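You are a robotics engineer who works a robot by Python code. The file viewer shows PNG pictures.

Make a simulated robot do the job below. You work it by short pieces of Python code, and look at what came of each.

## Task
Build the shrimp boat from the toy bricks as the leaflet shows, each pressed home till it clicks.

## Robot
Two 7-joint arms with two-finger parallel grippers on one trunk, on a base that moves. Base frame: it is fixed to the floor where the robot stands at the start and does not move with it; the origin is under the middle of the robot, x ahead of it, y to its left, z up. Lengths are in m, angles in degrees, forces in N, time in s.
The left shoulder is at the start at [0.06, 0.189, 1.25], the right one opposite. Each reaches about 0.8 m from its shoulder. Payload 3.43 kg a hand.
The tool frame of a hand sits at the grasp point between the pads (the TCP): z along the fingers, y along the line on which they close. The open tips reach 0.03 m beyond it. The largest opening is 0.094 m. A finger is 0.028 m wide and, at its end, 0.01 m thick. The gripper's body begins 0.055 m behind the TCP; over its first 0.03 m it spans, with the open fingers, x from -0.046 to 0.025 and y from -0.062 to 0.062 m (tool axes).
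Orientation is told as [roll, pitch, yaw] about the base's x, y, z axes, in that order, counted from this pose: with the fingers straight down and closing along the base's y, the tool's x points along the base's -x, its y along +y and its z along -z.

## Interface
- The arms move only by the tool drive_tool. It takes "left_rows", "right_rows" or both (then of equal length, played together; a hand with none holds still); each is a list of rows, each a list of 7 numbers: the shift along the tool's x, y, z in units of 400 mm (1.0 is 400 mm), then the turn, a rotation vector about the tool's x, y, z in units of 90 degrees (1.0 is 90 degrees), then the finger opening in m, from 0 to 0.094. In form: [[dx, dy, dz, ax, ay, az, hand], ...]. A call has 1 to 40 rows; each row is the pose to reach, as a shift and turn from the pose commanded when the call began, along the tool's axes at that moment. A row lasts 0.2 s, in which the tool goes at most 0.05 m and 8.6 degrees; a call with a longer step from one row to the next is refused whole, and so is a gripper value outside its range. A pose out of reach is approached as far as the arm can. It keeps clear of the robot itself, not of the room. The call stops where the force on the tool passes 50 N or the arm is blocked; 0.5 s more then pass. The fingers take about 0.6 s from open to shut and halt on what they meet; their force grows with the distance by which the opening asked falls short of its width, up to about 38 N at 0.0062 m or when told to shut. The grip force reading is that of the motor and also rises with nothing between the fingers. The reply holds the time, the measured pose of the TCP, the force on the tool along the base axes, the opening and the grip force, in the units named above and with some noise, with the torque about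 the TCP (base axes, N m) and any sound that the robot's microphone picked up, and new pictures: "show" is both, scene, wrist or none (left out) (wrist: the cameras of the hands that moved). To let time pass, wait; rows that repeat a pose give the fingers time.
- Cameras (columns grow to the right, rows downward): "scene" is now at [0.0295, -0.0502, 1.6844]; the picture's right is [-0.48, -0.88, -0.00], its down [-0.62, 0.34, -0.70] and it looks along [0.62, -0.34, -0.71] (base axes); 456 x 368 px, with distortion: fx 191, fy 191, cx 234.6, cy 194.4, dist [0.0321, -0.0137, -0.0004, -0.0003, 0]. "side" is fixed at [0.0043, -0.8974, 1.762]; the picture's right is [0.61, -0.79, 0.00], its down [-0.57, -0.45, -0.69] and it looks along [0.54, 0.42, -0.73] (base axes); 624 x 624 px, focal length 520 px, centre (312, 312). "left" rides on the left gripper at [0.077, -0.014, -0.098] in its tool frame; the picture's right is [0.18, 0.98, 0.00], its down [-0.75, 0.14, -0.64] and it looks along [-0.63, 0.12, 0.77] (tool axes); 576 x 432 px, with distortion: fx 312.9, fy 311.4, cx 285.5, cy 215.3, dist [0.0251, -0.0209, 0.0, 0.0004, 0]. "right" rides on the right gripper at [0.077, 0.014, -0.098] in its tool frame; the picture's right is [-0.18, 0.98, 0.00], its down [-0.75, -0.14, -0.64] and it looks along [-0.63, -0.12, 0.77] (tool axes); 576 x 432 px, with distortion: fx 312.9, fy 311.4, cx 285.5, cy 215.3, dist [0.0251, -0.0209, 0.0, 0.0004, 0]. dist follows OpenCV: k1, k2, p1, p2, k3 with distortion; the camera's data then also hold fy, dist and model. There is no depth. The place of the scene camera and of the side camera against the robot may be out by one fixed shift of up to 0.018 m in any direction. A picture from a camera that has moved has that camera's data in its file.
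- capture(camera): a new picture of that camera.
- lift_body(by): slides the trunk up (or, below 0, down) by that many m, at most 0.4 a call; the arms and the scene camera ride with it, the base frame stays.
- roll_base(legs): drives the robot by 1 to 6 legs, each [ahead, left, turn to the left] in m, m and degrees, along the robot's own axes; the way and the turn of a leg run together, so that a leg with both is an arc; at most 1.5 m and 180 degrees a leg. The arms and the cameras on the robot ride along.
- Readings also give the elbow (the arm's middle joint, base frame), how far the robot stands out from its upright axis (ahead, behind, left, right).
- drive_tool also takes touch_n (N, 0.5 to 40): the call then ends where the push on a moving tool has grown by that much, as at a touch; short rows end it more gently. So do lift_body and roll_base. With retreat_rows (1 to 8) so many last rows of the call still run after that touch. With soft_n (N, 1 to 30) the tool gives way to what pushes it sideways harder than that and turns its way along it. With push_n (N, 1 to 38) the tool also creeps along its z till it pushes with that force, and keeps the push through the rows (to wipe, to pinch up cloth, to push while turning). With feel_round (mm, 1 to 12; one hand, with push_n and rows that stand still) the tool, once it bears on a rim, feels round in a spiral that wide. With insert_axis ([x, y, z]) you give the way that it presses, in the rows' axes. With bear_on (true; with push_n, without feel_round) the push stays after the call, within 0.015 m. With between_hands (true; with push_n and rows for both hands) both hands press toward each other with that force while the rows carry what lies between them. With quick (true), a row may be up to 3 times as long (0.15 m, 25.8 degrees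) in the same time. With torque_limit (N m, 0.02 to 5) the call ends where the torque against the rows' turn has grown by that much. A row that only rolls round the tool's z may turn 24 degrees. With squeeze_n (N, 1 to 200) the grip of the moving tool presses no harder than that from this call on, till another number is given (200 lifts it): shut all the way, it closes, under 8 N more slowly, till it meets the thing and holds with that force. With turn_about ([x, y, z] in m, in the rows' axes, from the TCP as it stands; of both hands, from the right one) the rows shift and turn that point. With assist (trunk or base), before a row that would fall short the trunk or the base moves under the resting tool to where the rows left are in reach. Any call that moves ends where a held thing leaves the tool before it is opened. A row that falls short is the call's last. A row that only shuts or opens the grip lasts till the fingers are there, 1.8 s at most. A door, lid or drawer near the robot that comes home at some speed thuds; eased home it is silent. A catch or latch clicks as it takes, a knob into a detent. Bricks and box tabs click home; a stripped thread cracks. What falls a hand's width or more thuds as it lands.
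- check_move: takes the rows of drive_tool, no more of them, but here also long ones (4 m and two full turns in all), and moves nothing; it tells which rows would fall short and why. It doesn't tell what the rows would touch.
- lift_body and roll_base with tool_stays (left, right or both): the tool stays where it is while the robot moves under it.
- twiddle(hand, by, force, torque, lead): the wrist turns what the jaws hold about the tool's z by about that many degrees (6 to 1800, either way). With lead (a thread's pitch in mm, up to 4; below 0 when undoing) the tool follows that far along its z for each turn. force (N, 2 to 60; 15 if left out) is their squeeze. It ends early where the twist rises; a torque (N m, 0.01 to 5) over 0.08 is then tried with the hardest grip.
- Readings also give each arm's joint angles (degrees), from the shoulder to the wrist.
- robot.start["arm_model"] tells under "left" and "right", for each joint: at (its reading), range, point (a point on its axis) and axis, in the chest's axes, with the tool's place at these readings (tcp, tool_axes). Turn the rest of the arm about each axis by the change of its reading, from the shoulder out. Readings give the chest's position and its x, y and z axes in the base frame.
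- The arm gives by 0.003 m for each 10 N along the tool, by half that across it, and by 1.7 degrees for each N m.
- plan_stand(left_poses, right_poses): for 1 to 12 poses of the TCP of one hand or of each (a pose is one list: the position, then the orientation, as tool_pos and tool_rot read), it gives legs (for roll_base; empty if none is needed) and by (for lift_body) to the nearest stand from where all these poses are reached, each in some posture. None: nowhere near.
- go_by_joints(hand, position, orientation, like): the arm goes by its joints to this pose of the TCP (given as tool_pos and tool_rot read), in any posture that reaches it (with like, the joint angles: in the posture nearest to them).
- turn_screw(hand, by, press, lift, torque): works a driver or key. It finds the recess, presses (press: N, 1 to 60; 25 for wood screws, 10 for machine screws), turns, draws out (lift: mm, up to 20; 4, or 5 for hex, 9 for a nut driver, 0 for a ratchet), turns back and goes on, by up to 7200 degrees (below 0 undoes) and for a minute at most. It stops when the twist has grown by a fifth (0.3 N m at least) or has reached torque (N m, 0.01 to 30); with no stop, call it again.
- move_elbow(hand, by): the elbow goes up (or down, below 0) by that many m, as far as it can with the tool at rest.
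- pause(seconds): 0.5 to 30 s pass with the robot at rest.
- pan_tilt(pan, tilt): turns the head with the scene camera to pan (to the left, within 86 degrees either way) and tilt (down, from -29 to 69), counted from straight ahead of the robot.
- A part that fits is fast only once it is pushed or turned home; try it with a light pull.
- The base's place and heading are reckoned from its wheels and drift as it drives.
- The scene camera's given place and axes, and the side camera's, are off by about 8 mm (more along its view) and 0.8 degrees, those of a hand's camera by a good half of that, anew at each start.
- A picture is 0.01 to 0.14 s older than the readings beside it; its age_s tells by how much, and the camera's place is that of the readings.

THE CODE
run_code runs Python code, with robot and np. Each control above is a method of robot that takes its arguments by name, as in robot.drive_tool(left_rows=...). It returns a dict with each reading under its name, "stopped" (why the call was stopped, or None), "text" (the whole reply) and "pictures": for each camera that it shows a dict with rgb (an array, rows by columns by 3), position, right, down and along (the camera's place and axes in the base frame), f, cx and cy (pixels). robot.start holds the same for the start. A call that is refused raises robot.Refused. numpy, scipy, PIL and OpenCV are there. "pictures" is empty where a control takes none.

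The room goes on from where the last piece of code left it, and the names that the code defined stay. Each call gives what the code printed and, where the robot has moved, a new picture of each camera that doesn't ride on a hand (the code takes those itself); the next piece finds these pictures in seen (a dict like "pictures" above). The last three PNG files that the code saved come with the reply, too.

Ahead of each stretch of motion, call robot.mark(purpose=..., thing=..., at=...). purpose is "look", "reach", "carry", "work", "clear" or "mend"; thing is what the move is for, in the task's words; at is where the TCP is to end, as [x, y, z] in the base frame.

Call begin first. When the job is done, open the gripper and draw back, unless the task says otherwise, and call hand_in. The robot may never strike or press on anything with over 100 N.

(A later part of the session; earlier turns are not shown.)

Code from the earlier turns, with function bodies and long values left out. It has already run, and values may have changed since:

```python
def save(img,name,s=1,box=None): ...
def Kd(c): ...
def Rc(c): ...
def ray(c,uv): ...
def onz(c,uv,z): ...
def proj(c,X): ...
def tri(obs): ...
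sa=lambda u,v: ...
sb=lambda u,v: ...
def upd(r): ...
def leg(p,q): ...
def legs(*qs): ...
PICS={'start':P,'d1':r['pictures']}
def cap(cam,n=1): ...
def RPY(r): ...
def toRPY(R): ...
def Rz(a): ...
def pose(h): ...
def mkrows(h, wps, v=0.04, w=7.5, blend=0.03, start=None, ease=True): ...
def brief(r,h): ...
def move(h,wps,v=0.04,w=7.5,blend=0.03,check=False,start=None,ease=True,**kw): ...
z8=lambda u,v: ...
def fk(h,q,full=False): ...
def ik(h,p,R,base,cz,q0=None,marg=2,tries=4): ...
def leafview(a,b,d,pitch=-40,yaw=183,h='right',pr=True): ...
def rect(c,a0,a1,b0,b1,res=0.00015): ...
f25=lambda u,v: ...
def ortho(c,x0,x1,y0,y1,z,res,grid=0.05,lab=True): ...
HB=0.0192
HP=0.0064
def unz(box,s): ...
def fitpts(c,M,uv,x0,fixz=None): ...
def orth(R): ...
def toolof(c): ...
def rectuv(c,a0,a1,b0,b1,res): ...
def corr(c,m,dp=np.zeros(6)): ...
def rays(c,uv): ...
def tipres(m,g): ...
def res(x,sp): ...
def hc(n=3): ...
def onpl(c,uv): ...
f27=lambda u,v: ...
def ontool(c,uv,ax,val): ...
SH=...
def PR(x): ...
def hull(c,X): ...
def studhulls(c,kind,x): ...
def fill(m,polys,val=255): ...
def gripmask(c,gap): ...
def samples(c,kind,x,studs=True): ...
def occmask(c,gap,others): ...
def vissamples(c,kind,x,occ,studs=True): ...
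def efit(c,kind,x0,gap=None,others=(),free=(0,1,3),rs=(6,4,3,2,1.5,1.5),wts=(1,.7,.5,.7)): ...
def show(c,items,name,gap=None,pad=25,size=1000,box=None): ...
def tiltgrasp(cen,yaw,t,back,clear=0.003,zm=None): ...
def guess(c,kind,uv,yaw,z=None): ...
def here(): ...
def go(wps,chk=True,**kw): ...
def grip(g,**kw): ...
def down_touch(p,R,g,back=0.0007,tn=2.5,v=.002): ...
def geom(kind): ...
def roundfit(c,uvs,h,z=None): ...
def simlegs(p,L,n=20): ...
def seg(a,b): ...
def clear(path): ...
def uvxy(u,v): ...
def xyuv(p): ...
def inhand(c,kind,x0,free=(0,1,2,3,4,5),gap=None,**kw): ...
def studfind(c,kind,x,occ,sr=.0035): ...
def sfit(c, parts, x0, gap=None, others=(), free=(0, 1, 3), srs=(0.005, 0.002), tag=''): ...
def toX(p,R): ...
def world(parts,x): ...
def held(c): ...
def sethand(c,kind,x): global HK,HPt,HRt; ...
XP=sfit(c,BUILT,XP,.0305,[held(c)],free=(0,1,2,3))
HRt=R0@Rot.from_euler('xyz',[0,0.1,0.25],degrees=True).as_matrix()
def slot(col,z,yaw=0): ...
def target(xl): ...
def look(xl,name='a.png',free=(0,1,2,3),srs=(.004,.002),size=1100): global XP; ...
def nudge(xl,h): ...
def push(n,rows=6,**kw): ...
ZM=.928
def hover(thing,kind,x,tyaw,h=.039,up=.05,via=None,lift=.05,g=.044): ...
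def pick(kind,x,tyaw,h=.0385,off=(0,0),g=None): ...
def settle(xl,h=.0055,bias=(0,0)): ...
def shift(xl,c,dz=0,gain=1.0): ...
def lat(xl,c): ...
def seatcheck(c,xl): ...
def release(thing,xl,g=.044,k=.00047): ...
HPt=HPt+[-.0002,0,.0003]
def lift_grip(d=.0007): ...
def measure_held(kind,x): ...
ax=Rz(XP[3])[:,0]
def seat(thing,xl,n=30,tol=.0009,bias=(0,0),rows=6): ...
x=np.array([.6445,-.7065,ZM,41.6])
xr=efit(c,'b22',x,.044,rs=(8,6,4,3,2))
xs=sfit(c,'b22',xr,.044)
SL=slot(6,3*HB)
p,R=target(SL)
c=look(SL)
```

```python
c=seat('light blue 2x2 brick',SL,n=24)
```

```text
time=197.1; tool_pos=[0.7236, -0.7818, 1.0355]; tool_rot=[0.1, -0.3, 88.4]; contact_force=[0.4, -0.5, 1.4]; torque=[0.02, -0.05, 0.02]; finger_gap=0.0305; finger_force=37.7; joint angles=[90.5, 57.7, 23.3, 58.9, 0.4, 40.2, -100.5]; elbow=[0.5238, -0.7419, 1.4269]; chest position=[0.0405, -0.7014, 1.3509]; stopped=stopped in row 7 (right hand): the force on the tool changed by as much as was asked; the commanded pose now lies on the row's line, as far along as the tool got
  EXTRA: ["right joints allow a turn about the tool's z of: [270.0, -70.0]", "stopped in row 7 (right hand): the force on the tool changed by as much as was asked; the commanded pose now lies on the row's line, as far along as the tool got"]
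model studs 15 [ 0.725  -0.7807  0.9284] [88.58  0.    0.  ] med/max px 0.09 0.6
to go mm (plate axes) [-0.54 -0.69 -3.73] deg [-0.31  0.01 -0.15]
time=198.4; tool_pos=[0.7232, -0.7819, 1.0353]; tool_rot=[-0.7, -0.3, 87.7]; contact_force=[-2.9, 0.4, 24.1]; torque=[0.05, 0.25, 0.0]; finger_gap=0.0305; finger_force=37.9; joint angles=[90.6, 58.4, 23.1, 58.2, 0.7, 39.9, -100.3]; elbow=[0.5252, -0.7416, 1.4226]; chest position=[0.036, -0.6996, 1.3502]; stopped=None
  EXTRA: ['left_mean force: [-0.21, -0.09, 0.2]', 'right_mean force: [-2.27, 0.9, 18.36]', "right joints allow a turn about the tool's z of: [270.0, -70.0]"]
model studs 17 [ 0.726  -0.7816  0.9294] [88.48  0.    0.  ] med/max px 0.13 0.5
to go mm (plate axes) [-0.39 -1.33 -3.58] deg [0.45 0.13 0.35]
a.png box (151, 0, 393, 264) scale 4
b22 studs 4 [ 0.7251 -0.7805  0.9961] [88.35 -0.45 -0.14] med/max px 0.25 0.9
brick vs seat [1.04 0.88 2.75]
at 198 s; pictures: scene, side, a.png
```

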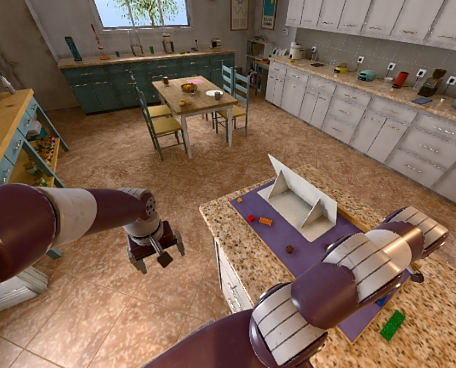

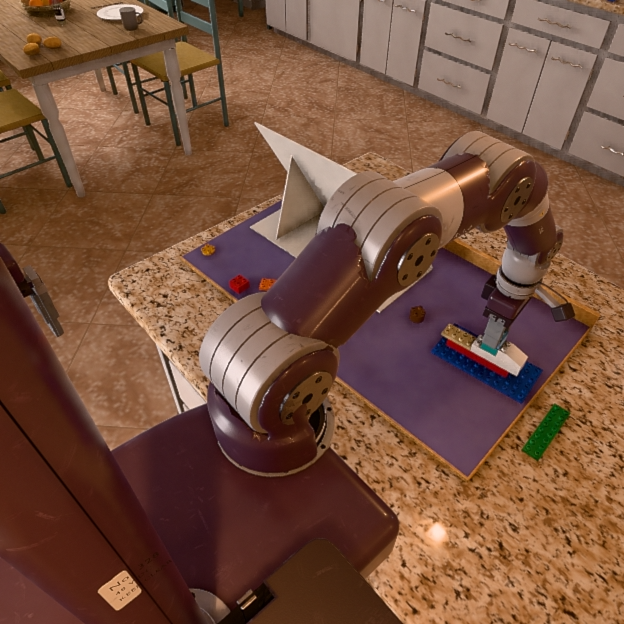

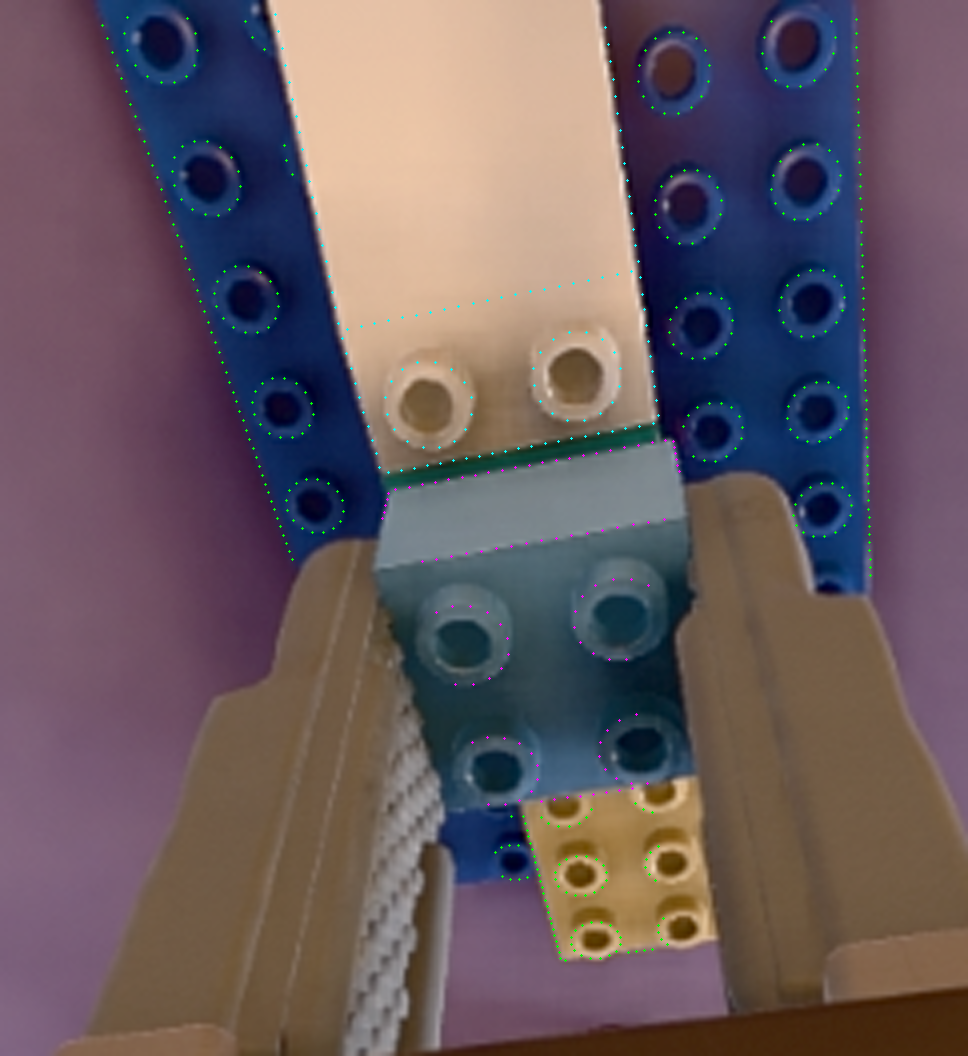

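```python
robot.mark(purpose='mend',thing='light blue 2x2 brick',at=target(SL)[0].tolist())
d=c['tR'].T@(Rz(XP[3])@[-.0007,-.001,0])/.4
r=upd(robot.drive_tool(right_rows=[[0,0,-.007/.4,0,0,0,0],[0,0,-.0115/.4,0,0,0,0],[float(d[0]),float(d[1]),-.0118/.4,0,0,0,0]]));brief(r,'right')
c=look(SL,name=None)
if lat(SL,c)<.0005 or c['tp'][2]-target(SL)[0][2]<.003:
    robot.mark(purpose='work',thing='light blue 2x2 brick',at=target(SL)[0].tolist())
    push(24);c=look(SL);seatcheck(c,SL)
```

```text
time=199.1; tool_pos=[0.7246, -0.7821, 1.0345]; tool_rot=[-0.3, -0.4, 87.8]; contact_force=[0.1, 2.2, 1.6]; torque=[0.06, -0.02, 0.01]; finger_gap=0.0305; finger_force=37.9; joint angles=[90.7, 57.6, 23.3, 58.9, 0.8, 39.8, -100.5]; elbow=[0.5257, -0.743, 1.4254]; chest position=[0.0421, -0.7008, 1.3499]; stopped=None
  EXTRA: ["right joints allow a turn about the tool's z of: [270.0, -70.0]"]
model studs 17 [ 0.7261 -0.7809  0.9284] [88.58  0.    0.  ] med/max px 0.11 0.5
to go mm (plate axes) [-0.08 -0.09 -3.33] deg [0.12 0.13 0.32]
time=200.5; tool_pos=[0.7241, -0.7812, 1.0319]; tool_rot=[-0.4, -0.4, 87.8]; contact_force=[-1.6, 1.4, 24.8]; torque=[0.09, 0.33, 0.05]; finger_gap=0.0305; finger_force=37.7; joint angles=[90.6, 59.6, 22.6, 57.3, 0.6, 40.3, -100.4]; elbow=[0.5282, -0.7396, 1.4186]; chest position=[0.0362, -0.7012, 1.3509]; stopped=None
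  EXTRA: ['left_mean force: [0.0, 0.18, 0.19]', 'right_mean force: [-1.09, 1.22, 15.48]', "right joints allow a turn about the tool's z of: [270.0, -70.0]", 'heard: click']
model studs 15 [ 0.7251 -0.7812  0.9294] [88.54  0.    0.  ] med/max px 0.15 0.5
to go mm (plate axes) [-0.3   0.12  0.38] deg [0.21 0.14 0.25]
a.png box (151, 0, 395, 268) scale 4
b22 studs 4 [ 0.7256 -0.7801  0.992 ] [88.51 -0.21 -0.14] med/max px 0.22 1.2
brick vs seat [ 1.11 -0.43 -1.37]
at 201 s; pictures: scene, side, a.png
```

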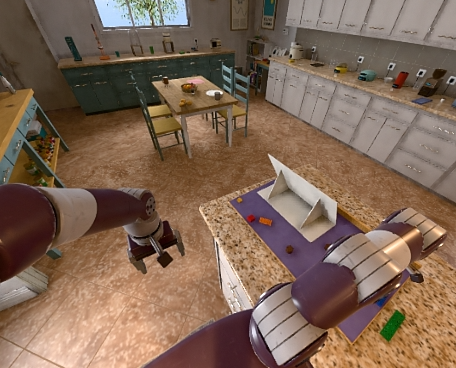

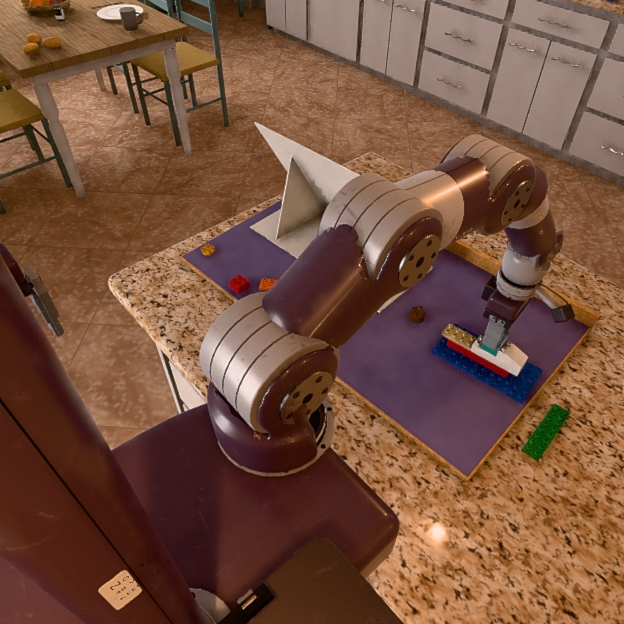

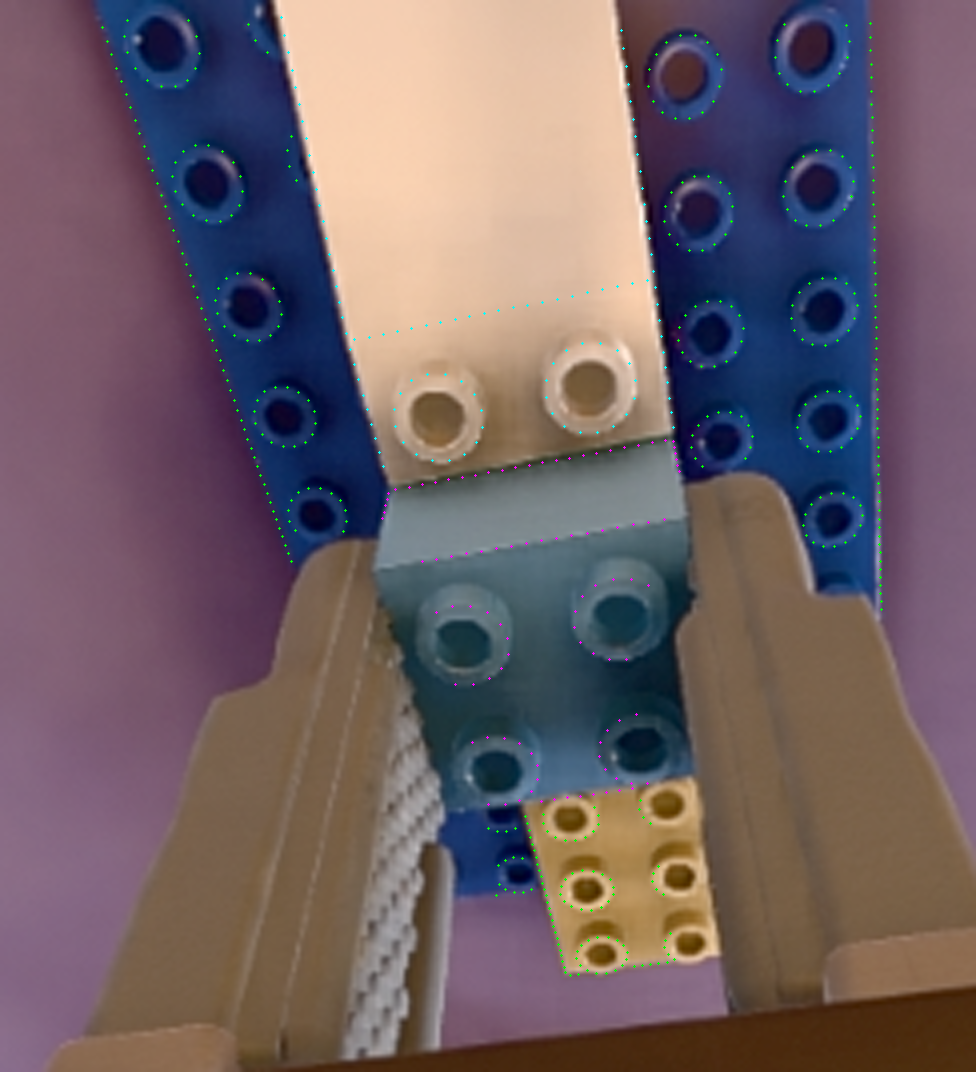

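```python
release('light blue 2x2 brick',SL,k=.0005)
x=np.array([.739,-.627,ZM,54.5])
c=hover('brown round brick','brown',x,56,h=.037,up=.04,lift=.032,g=.044,via=[([.73,-.69,1.055],RPY([0,0,68]),.044)])
save(c['rgb'],'a.png',2)
s=cap('scene');save(s['rgb'],'c.png',5,(250,130,456,300))
```

```text
time=201.6; tool_pos=[0.724, -0.7813, 1.0318]; tool_rot=[-0.3, -0.4, 87.8]; contact_force=[-0.1, 0.8, 0.2]; torque=[0.0, 0.03, -0.01]; finger_gap=0.0447; finger_force=0.0; joint angles=[90.7, 58.1, 23.3, 58.6, 0.6, 39.8, -100.4]; elbow=[0.524, -0.7435, 1.4233]; chest position=[0.0403, -0.7017, 1.3505]; stopped=None
  EXTRA: ['left_mean force: [-0.19, -0.3, -0.15]', 'right_mean force: [-0.57, 0.0, -0.58]', "right joints allow a turn about the tool's z of: [270.0, -70.0]"]
time=203.6; tool_pos=[0.7367, -0.6285, 1.0044]; tool_rot=[0.1, 0.1, 56.3]; contact_force=[0.6, 0.8, 0.0]; torque=[0.0, -0.02, -0.01]; finger_gap=0.0447; finger_force=0.0; joint angles=[72.8, 63.9, 22.1, 54.2, 0.0, 39.6, -50.4]; elbow=[0.5365, -0.649, 1.3964]; chest position=[0.0404, -0.7014, 1.3506]; stopped=None
  EXTRA: ["right joints allow a turn about the tool's z of: [220.0, -120.0]"]
at 204 s; pictures: scene, side, a.png, c.png
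```

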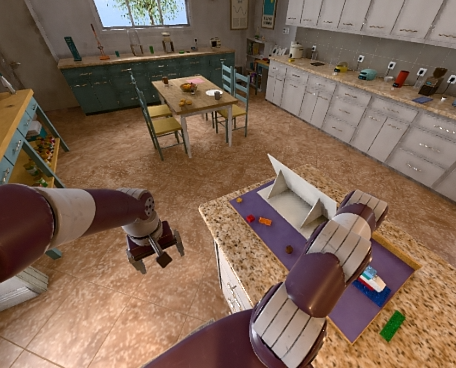

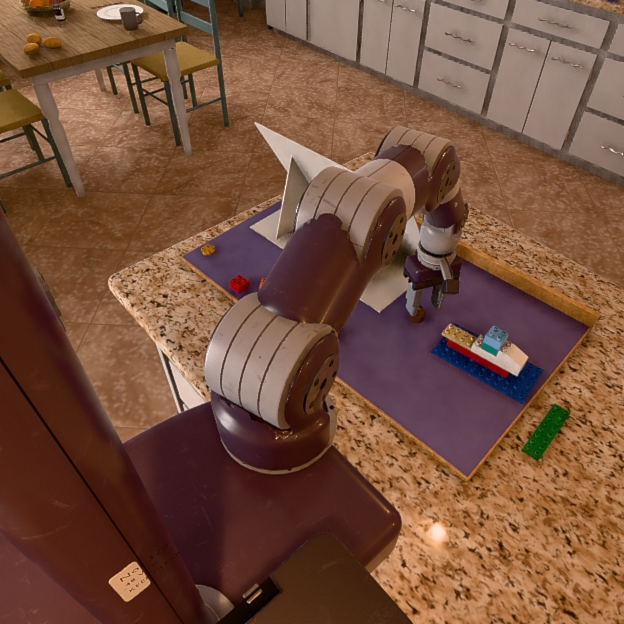

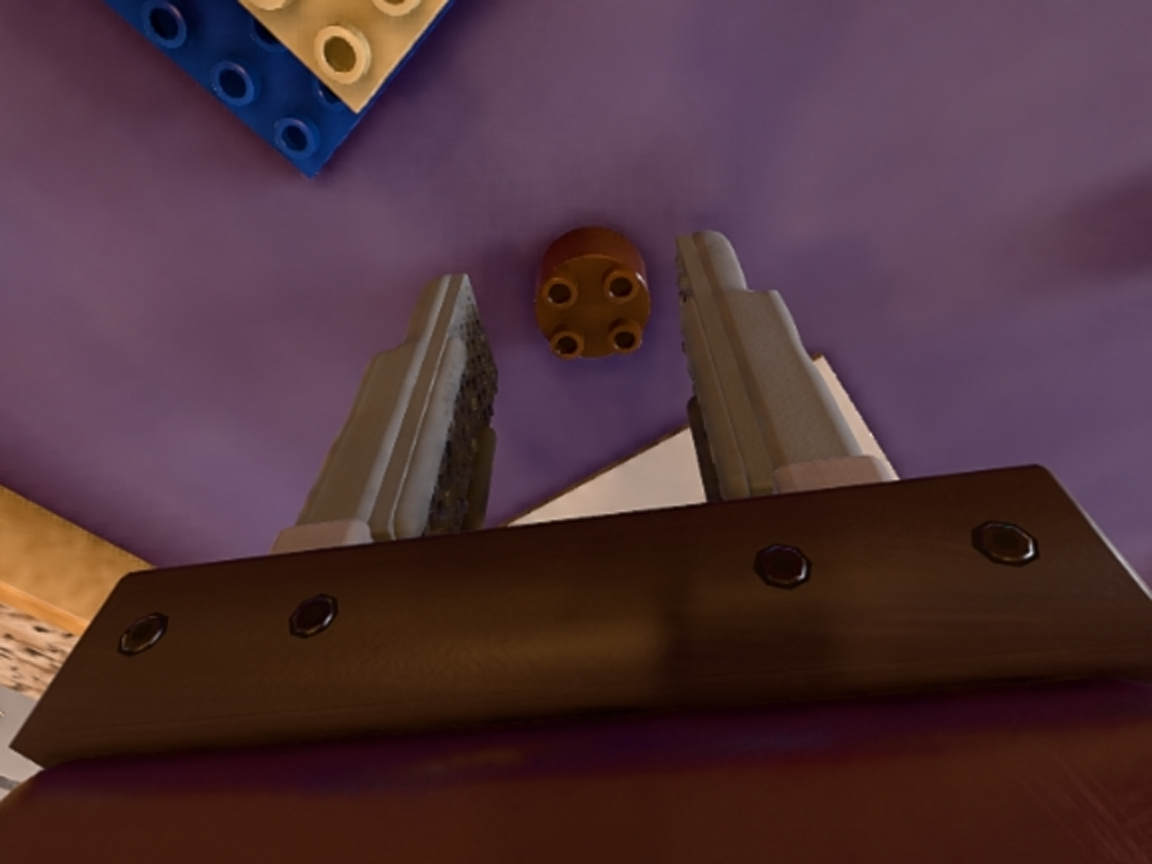

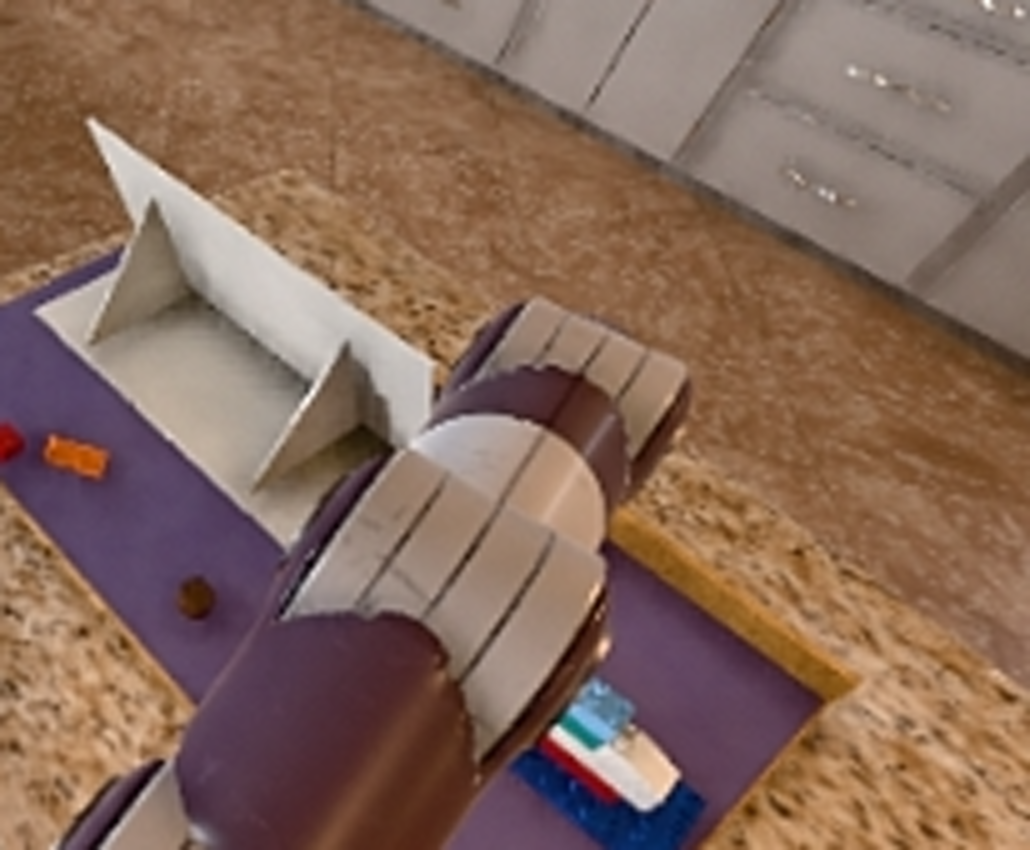

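```python
U=unz((0,0),2)
print('stand edge',onz(c,U(510,523),.931),onz(c,U(822,357),.931))
xb=roundfit(c,[U(*q) for q in[(558,294),(622,287),(567,346),(627,339)]],HB);xb[3]+=90 if xb[3]<20 else 0;print(xb)
xs=sfit(c,'brown',xb,None,srs=(.003,.002))
assert abs(xs[3]-56)<10 and xs[1]<-.605
c=pick('brown',xs,xs[3],h=.038)
SL=slot(2,HB+HP);p,R=target(SL);print(toRPY(R))
robot.mark(purpose='carry',thing='brown round brick',at=p.tolist())
go([(c['tp']+[-.005,-.02,.058],c['tR'],0),(p+[0,0,.03],R,0),(p+[0,0,.011],R,0)],v=.03,blend=.012)
c=look(SL)
```

```text
stand edge [ 0.84213191 -0.55928694  0.931     ] [ 0.71149889 -0.54406541  0.931     ]
stud r [0.0117 0.0115 0.0116 0.0116]
[ 0.74642939 -0.61371545  0.928      53.68272586]
brown studs 4 [ 0.7465 -0.6139  0.928 ] [52.45  0.    0.  ] med/max px 0.05 0.2
time=204.8; tool_pos=[0.7437, -0.6155, 0.9651]; tool_rot=[0.1, 0.4, 52.4]; contact_force=[-0.6, -0.3, 0.2]; torque=[0.0, 0.01, 0.02]; finger_gap=0.0447; finger_force=0.0; joint angles=[71.3, 73.3, 19.1, 47.0, -0.4, 40.7, -44.8]; elbow=[0.5417, -0.639, 1.356]; chest position=[0.0407, -0.7011, 1.3519]; stopped=None
  EXTRA: ["right joints allow a turn about the tool's z of: [210.0, -120.0]"]
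time=205.5; tool_pos=[0.7436, -0.6159, 0.9646]; tool_rot=[0.1, 0.4, 52.4]; contact_force=[1.0, -0.6, 0.7]; torque=[0.0, 0.02, 0.0]; finger_gap=0.0305; finger_force=38.1; joint angles=[71.3, 73.4, 19.0, 46.9, -0.5, 40.8, -44.8]; elbow=[0.5417, -0.639, 1.356]; chest position=[0.0407, -0.701, 1.3519]; stopped=None
  EXTRA: ['left_mean force: [-0.01, 0.41, 0.07]', 'right_mean force: [0.2, -0.05, 0.15]', "right joints allow a turn about the tool's z of: [210.0, -120.0]"]
brown studs 4 [ 0.7461 -0.6145  0.928 ] [52.57  0.    0.  ] med/max px 0.14 0.5
  in tool mm [-1.44 -0.39 36.43] rot [-0.02 -0.49  0.17]
brown studs 4 [ 0.7458 -0.6148  0.9286] [52.41  0.    0.  ] med/max px 0.13 0.7
  in tool mm [-1.   -0.35 35.8 ] rot [-0.02 -0.49  0.01]
brown fit [ 0.7465 -0.6142  0.927 ] [52.57] n 65 med px 0.24
  in tool mm [-1.89 -0.49 37.46] rot [-0.02 -0.49  0.17]
mean
  in tool mm [-1.44 -0.41 36.56] rot [-0.02 -0.49  0.12]
b.png box (239, 107, 339, 217) scale 5
[1.89648679e-02 4.87019836e-01 8.84223930e+01]
time=207.8; tool_pos=[0.7252, -0.7181, 1.0098]; tool_rot=[-0.3, 0.2, 88.5]; contact_force=[0.0, 0.9, -0.5]; torque=[0.0, -0.01, -0.01]; finger_gap=0.0305; finger_force=38.1; joint angles=[83.0, 59.4, 24.9, 59.0, -0.5, 36.3, -92.6]; elbow=[0.5297, -0.7001, 1.4128]; chest position=[0.0409, -0.7015, 1.3519]; stopped=None
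  EXTRA: ["right joints allow a turn about the tool's z of: [260.0, -80.0]"]
model studs 13 [ 0.7261 -0.7808  0.928 ] [88.62  0.    0.  ] med/max px 0.21 0.8
to go mm (plate axes) [ -0.46  -1.53 -12.72] deg [ 0.42  0.14 -0.02]
a.png box (134, 0, 399, 230) scale 4
at 208 s; pictures: scene, side, b.png, a.png
```

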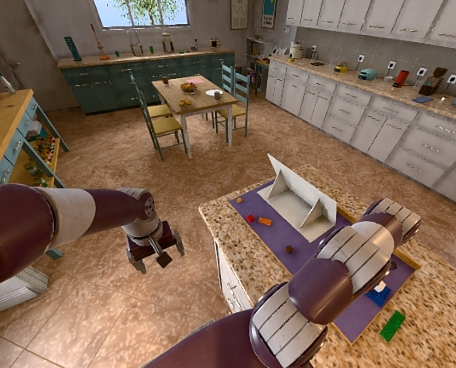

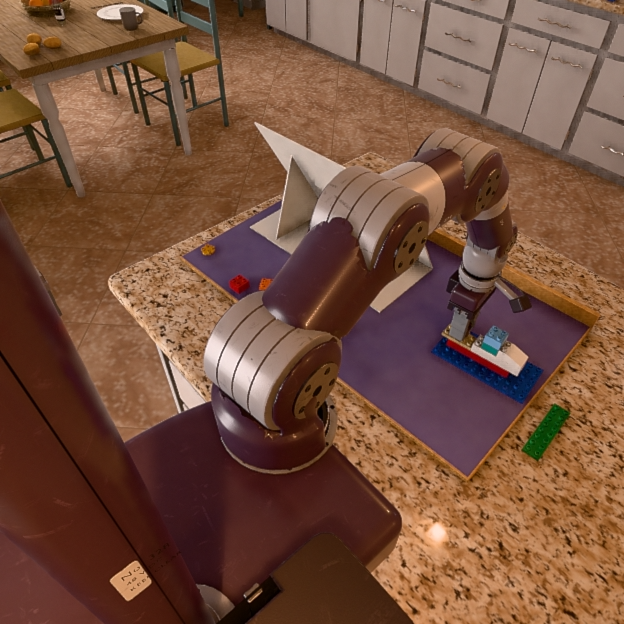

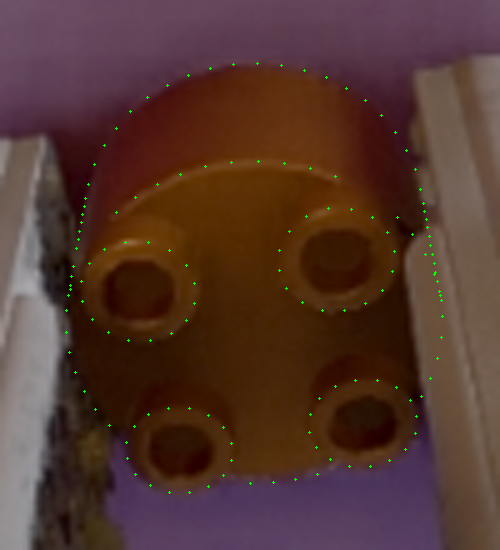

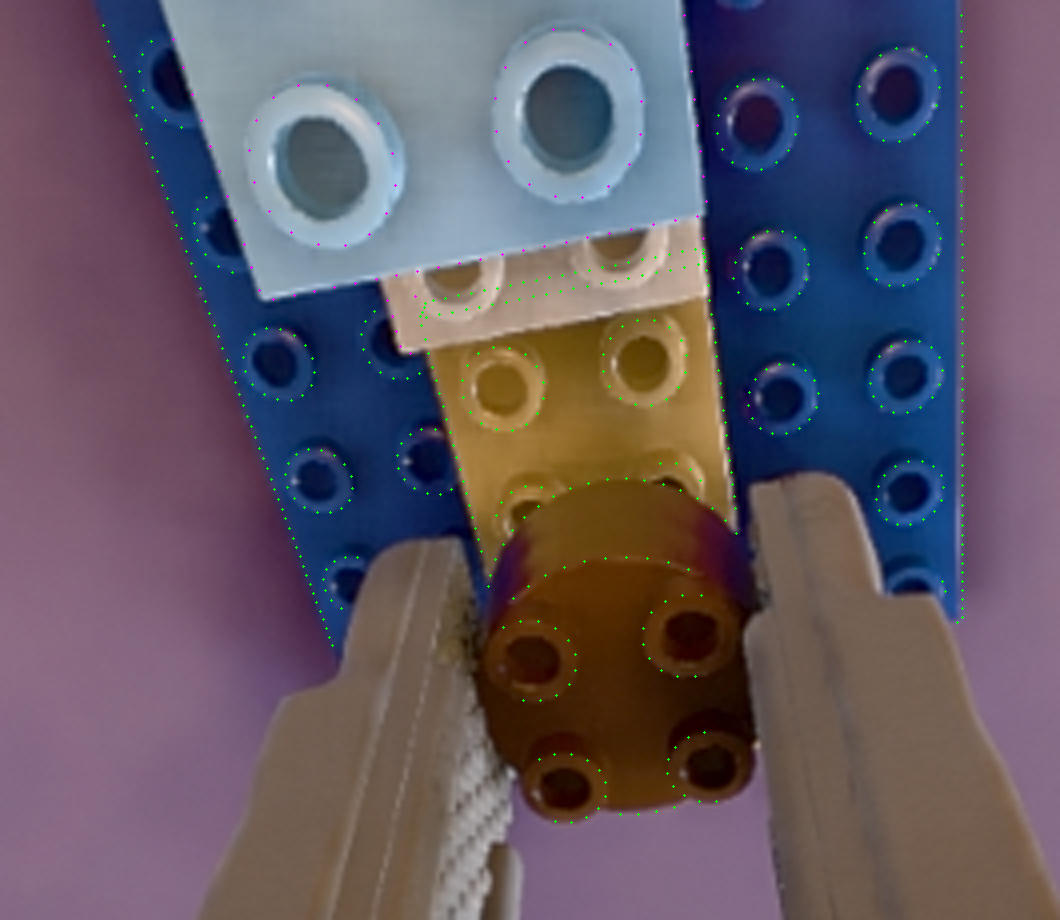

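```python
CORR=np.array([.0003,-.0003,-.0004])
def target(xl):
    p,R=PR(world([(HK,xl)],XP)[0][1]);Rt=R@HRt.T;return p-Rt@HPt+Rz(XP[3])@CORR,Rt
def seat(thing,xl,n=30,tol=.0006,bias=(0,0),rows=6):
    robot.mark(purpose='work',thing=thing,at=target(xl)[0].tolist())
    settle(xl,h=.006,bias=bias);c=look(xl,name=None)
    DZ=lambda c:c['tp'][2]-target(xl)[0][2]
    ok=lambda c:DZ(c)<.0058 and (lat(xl,c)<tol or (DZ(c)<.003 and lat(xl,c)<.0012))
    if not ok(c) and lat(xl,c)<.003: shift(xl,c);c=look(xl,name=None)
    if ok(c):
        r=push(n,rows);c=look(xl);seatcheck(c,xl)
    else: print('NOT PRESSED');c=look(xl)
    return c
c=seat('brown round brick',SL,n=24)
```

```text
time=210.0; tool_pos=[0.7266, -0.7188, 1.0011]; tool_rot=[-0.1, 0.8, 88.5]; contact_force=[1.5, -0.4, 0.3]; torque=[0.02, 0.01, 0.01]; finger_gap=0.0305; finger_force=37.8; joint angles=[82.9, 61.8, 24.2, 57.1, -1.3, 36.8, -91.8]; elbow=[0.536, -0.7008, 1.4017]; chest position=[0.0405, -0.7015, 1.3518]; stopped=stopped in row 8 (right hand): the force on the tool changed by as much as was asked; the commanded pose now lies on the row's line, as far along as the tool got
  EXTRA: ["right joints allow a turn about the tool's z of: [260.0, -80.0]", "stopped in row 8 (right hand): the force on the tool changed by as much as was asked; the commanded pose now lies on the row's line, as far along as the tool got"]
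model studs 12 [ 0.7267 -0.7813  0.9295] [88.58  0.    0.  ] med/max px 0.15 0.6
to go mm (plate axes) [-0.33  0.22 -2.7 ] deg [-0.07 -0.28 -0.02]
time=211.4; tool_pos=[0.7262, -0.72, 0.9966]; tool_rot=[0.1, 0.5, 88.6]; contact_force=[-2.8, 1.1, 23.7]; torque=[0.05, 0.22, 0.05]; finger_gap=0.0305; finger_force=37.8; joint angles=[83.1, 63.9, 23.2, 55.3, -0.7, 37.8, -92.5]; elbow=[0.5346, -0.7012, 1.3927]; chest position=[0.0372, -0.7012, 1.3516]; stopped=None
  EXTRA: ['left_mean force: [0.2, -0.25, 0.15]', 'right_mean force: [-1.57, 0.21, 16.29]', "right joints allow a turn about the tool's z of: [260.0, -80.0]", 'heard: click']
model studs 9 [ 0.7261 -0.7816  0.9292] [88.47  0.    0.  ] med/max px 0.12 0.6
to go mm (plate axes) [-0.11  0.08  0.43] deg [-0.    0.2  -0.25]
a.png box (125, 0, 409, 233) scale 3
brown studs 4 [ 0.7282 -0.7165  0.9596] [88.89  0.   -0.2 ] med/max px 0.13 0.8
brick vs seat [ 1.11 -0.33 -1.56]
at 211 s; pictures: scene, side, a.png
```

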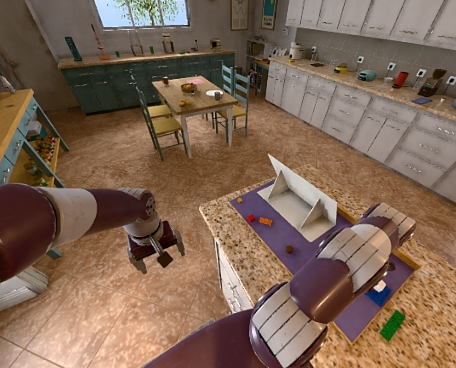

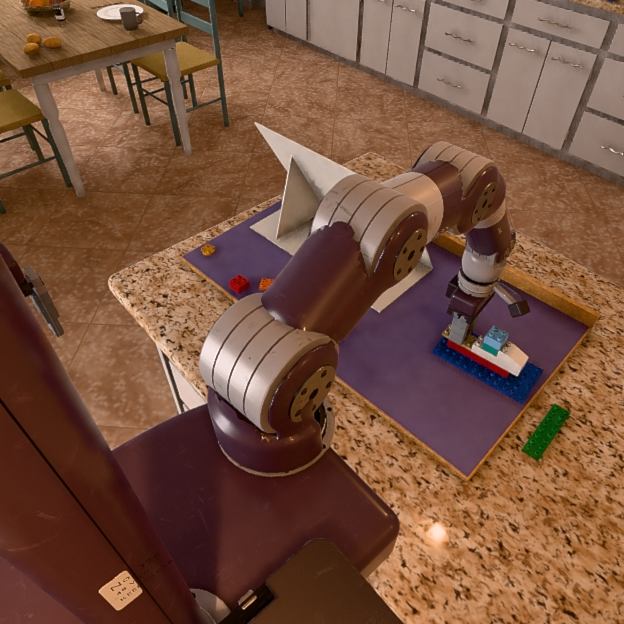

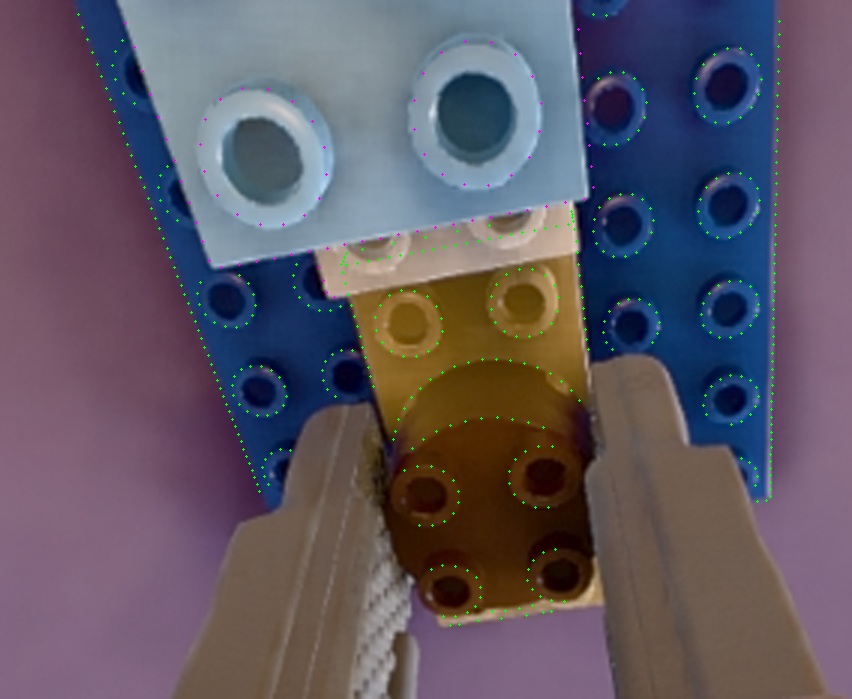

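```python
release('brown round brick',SL,k=.0005)
x=np.array([.594,-.504,ZM,81.5])
c=hover('second brown round brick','brown',x,81.5,h=.038,up=.045,lift=.04,g=.044)
xr=efit(c,'brown',x,.044,free=(0,1),rs=(8,6,4,3,2),wts=(1,1,0,1));xs=sfit(c,'brown',xr,None);show(c,[('brown',xs)],'c.png',.044,size=600,pad=60)
assert np.linalg.norm(xs[:2]-x[:2])<.008 and abs(xs[3]-x[3])<6 and np.linalg.norm(xs[:2]-xr[:2])<.001
c=pick('brown',xs,xs[3],h=.038)
SL=slot(2,2*HB+HP);XP[2]=ZM;p,R=target(SL);print(toRPY(R))
robot.mark(purpose='carry',thing='second brown round brick',at=p.tolist())
go([(c['tp']+[0,0,.07],c['tR'],0),(p+[0,0,.032],R,0),(p+[0,0,.011],R,0)],v=.035,blend=.015)
c=look(SL)
```

```text
time=212.5; tool_pos=[0.726, -0.7186, 0.9978]; tool_rot=[0.3, 0.3, 88.5]; contact_force=[0.7, -0.1, -0.2]; torque=[-0.01, 0.0, 0.01]; finger_gap=0.0443; finger_force=0.1; joint angles=[83.1, 62.5, 23.9, 56.6, -0.7, 37.2, -92.5]; elbow=[0.5381, -0.7003, 1.3997]; chest position=[0.0399, -0.7012, 1.3501]; stopped=None
  EXTRA: ['left_mean force: [0.1, 0.12, 0.38]', 'right_mean force: [0.15, -0.37, -0.33]', "right joints allow a turn about the tool's z of: [260.0, -80.0]"]
time=215.0; tool_pos=[0.593, -0.5049, 1.0091]; tool_rot=[-0.2, 0.3, 81.3]; contact_force=[0.3, 0.7, -0.2]; torque=[-0.02, 0.0, -0.02]; finger_gap=0.0443; finger_force=0.0; joint angles=[52.4, 43.0, 37.7, 79.2, -0.8, 20.0, -54.3]; elbow=[0.4758, -0.5594, 1.4584]; chest position=[0.0403, -0.7009, 1.3514]; stopped=None
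  EXTRA: ["right joints allow a turn about the tool's z of: [220.0, -110.0]"]
brown fit [ 0.5964 -0.5023  0.928 ] [81.5] n 62 med px 0.61
brown studs 4 [ 0.5957 -0.502   0.928 ] [81.76  0.    0.  ] med/max px 0.0 0.0
c.png box (197, 26, 377, 215) scale 3
time=216.1; tool_pos=[0.5957, -0.5026, 0.966]; tool_rot=[-0.1, 0.1, 81.9]; contact_force=[0.6, 1.2, 0.5]; torque=[-0.01, 0.01, -0.02]; finger_gap=0.0443; finger_force=0.0; joint angles=[52.5, 51.2, 37.6, 73.3, -0.1, 17.7, -55.8]; elbow=[0.4906, -0.5579, 1.419]; chest position=[0.0403, -0.7005, 1.3514]; stopped=None
  EXTRA: ["right joints allow a turn about the tool's z of: [220.0, -110.0]"]
time=217.4; tool_pos=[0.5948, -0.5017, 0.9666]; tool_rot=[0.1, 0.2, 82.0]; contact_force=[0.1, -0.4, 0.0]; torque=[-0.02, -0.03, 0.0]; finger_gap=0.0304; finger_force=37.2; joint angles=[52.4, 51.2, 37.5, 73.3, -0.2, 18.0, -55.5]; elbow=[0.4886, -0.5531, 1.4197]; chest position=[0.0401, -0.7004, 1.3514]; stopped=None
  EXTRA: ['left_mean force: [-0.01, 0.05, 0.14]', 'right_mean force: [-0.02, 0.23, 0.02]', "right joints allow a turn about the tool's z of: [220.0, -110.0]"]
brown studs 4 [ 0.596  -0.5022  0.928 ] [81.69  0.    0.  ] med/max px 0.11 0.5
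  in tool mm [ 0.53 -0.39 37.46] rot [-0.14 -0.23 -0.32]
brown studs 4 [ 0.5959 -0.5024  0.9284] [81.42  0.    0.  ] med/max px 0.1 0.7
  in tool mm [ 0.74 -0.38 37.08] rot [-0.14 -0.23 -0.6 ]
brown fit [ 0.5959 -0.5027  0.9286] [81.69] n 68 med px 0.24
  in tool mm [ 1.06 -0.37 36.82] rot [-0.14 -0.23 -0.32]
mean
  in tool mm [ 0.78 -0.38 37.12] rot [-0.14 -0.23 -0.41]
b.png box (238, 101, 338, 212) scale 5
[ 0.14156151  0.22924443 88.88424442]
time=220.0; tool_pos=[0.726, -0.7176, 1.0274]; tool_rot=[0.3, 0.0, 88.8]; contact_force=[-0.7, -0.2, 0.3]; torque=[0.0, -0.02, -0.02]; finger_gap=0.0304; finger_force=38.2; joint angles=[83.1, 57.5, 24.4, 59.5, 0.1, 38.6, -93.4]; elbow=[0.5298, -0.7015, 1.4248]; chest position=[0.0407, -0.7012, 1.3514]; stopped=None
  EXTRA: ["right joints allow a turn about the tool's z of: [260.0, -70.0]"]
model studs 13 [ 0.7263 -0.7817  0.9278] [88.5  0.   0. ] med/max px 0.1 0.5
to go mm (plate axes) [  0.52   0.18 -10.14] deg [-0.03  0.26  0.15]
a.png box (148, 0, 395, 225) scale 4
at 220 s; pictures: scene, side, c.png, b.png, a.png
```

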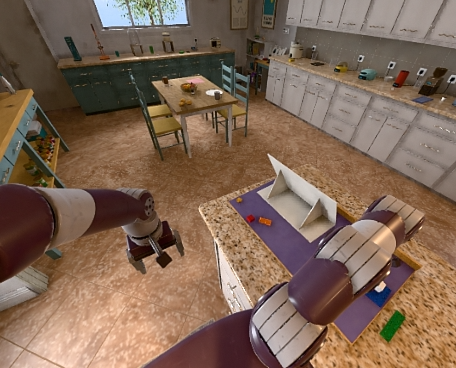

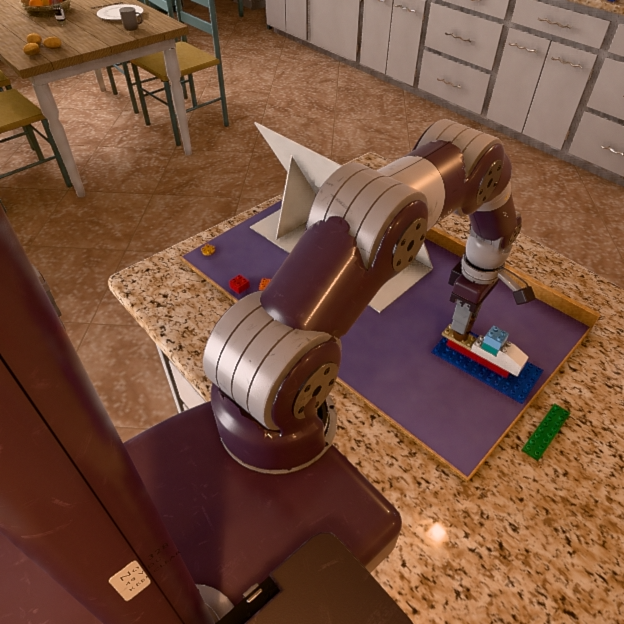

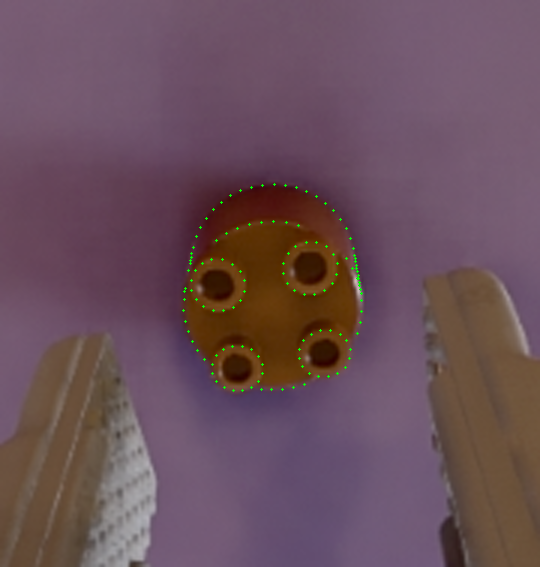

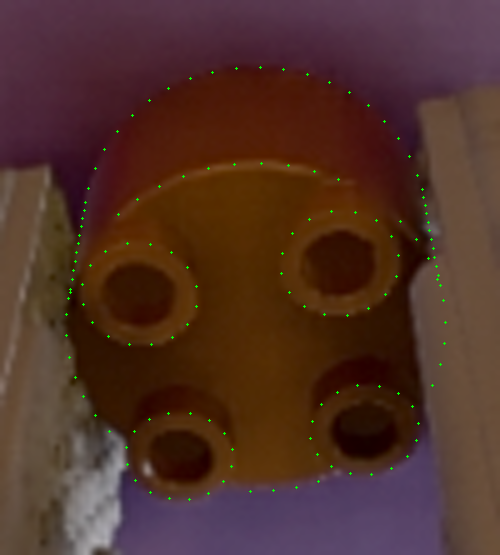

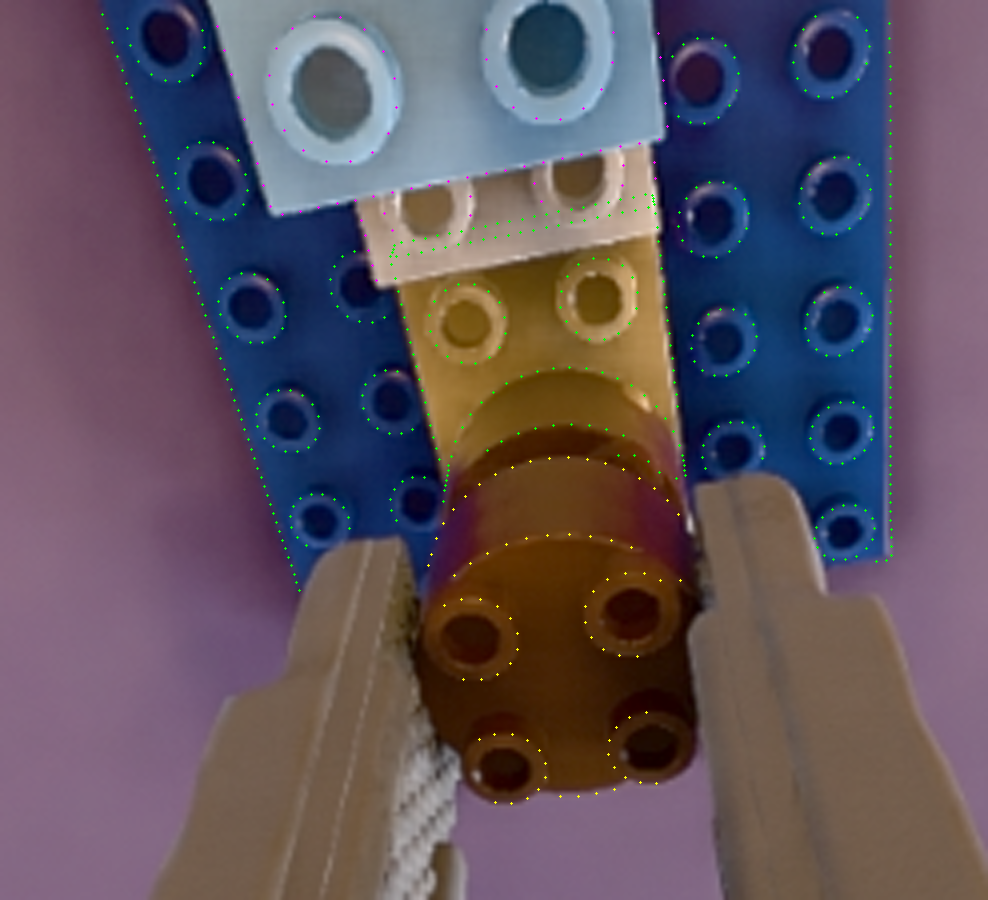

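```python
c=seat('second brown round brick',SL,n=24)
```

```text
time=221.9; tool_pos=[0.7266, -0.7172, 1.0192]; tool_rot=[-0.1, 0.2, 88.7]; contact_force=[0.9, -0.1, 0.6]; torque=[-0.01, -0.02, 0.05]; finger_gap=0.0304; finger_force=38.2; joint angles=[82.8, 58.4, 24.6, 59.1, -0.4, 37.6, -92.7]; elbow=[0.5319, -0.6996, 1.421]; chest position=[0.041, -0.701, 1.3511]; stopped=stopped in row 6 (right hand): the force on the tool changed by as much as was asked; the commanded pose now lies on the row's line, as far along as the tool got
  EXTRA: ["right joints allow a turn about the tool's z of: [260.0, -70.0]", "stopped in row 6 (right hand): the force on the tool changed by as much as was asked; the commanded pose now lies on the row's line, as far along as the tool got"]
model studs 12 [ 0.7256 -0.7822  0.9294] [88.64  0.    0.  ] med/max px 0.13 0.6
to go mm (plate axes) [-0.57  0.01 -2.54] deg [ 0.3  -0.13  0.25]
time=223.2; tool_pos=[0.7259, -0.7164, 1.0158]; tool_rot=[-0.2, 0.2, 88.7]; contact_force=[-2.0, 0.4, 23.1]; torque=[0.02, 0.26, 0.02]; finger_gap=0.0304; finger_force=37.9; joint angles=[82.9, 60.2, 23.9, 57.6, -0.3, 38.2, -92.8]; elbow=[0.5358, -0.7008, 1.4129]; chest position=[0.0365, -0.7006, 1.3509]; stopped=None
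  EXTRA: ['left_mean force: [0.03, 0.18, 0.03]', 'right_mean force: [-1.33, 0.08, 16.24]', "right joints allow a turn about the tool's z of: [260.0, -70.0]", 'heard: click']
model studs 11 [ 0.7253 -0.7812  0.928 ] [88.75  0.    0.  ] med/max px 0.15 0.5
to go mm (plate axes) [-0.32  0.05  0.52] deg [0.31 0.03 0.3 ]
a.png box (142, 0, 400, 225) scale 4
brown studs 4 [ 0.7273 -0.7164  0.978 ] [ 8.892e+01 -3.100e-01 -3.000e-02] med/max px 0.18 0.4
brick vs seat [ 0.79 -0.57 -1.22]
at 223 s; pictures: scene, side, a.png
```

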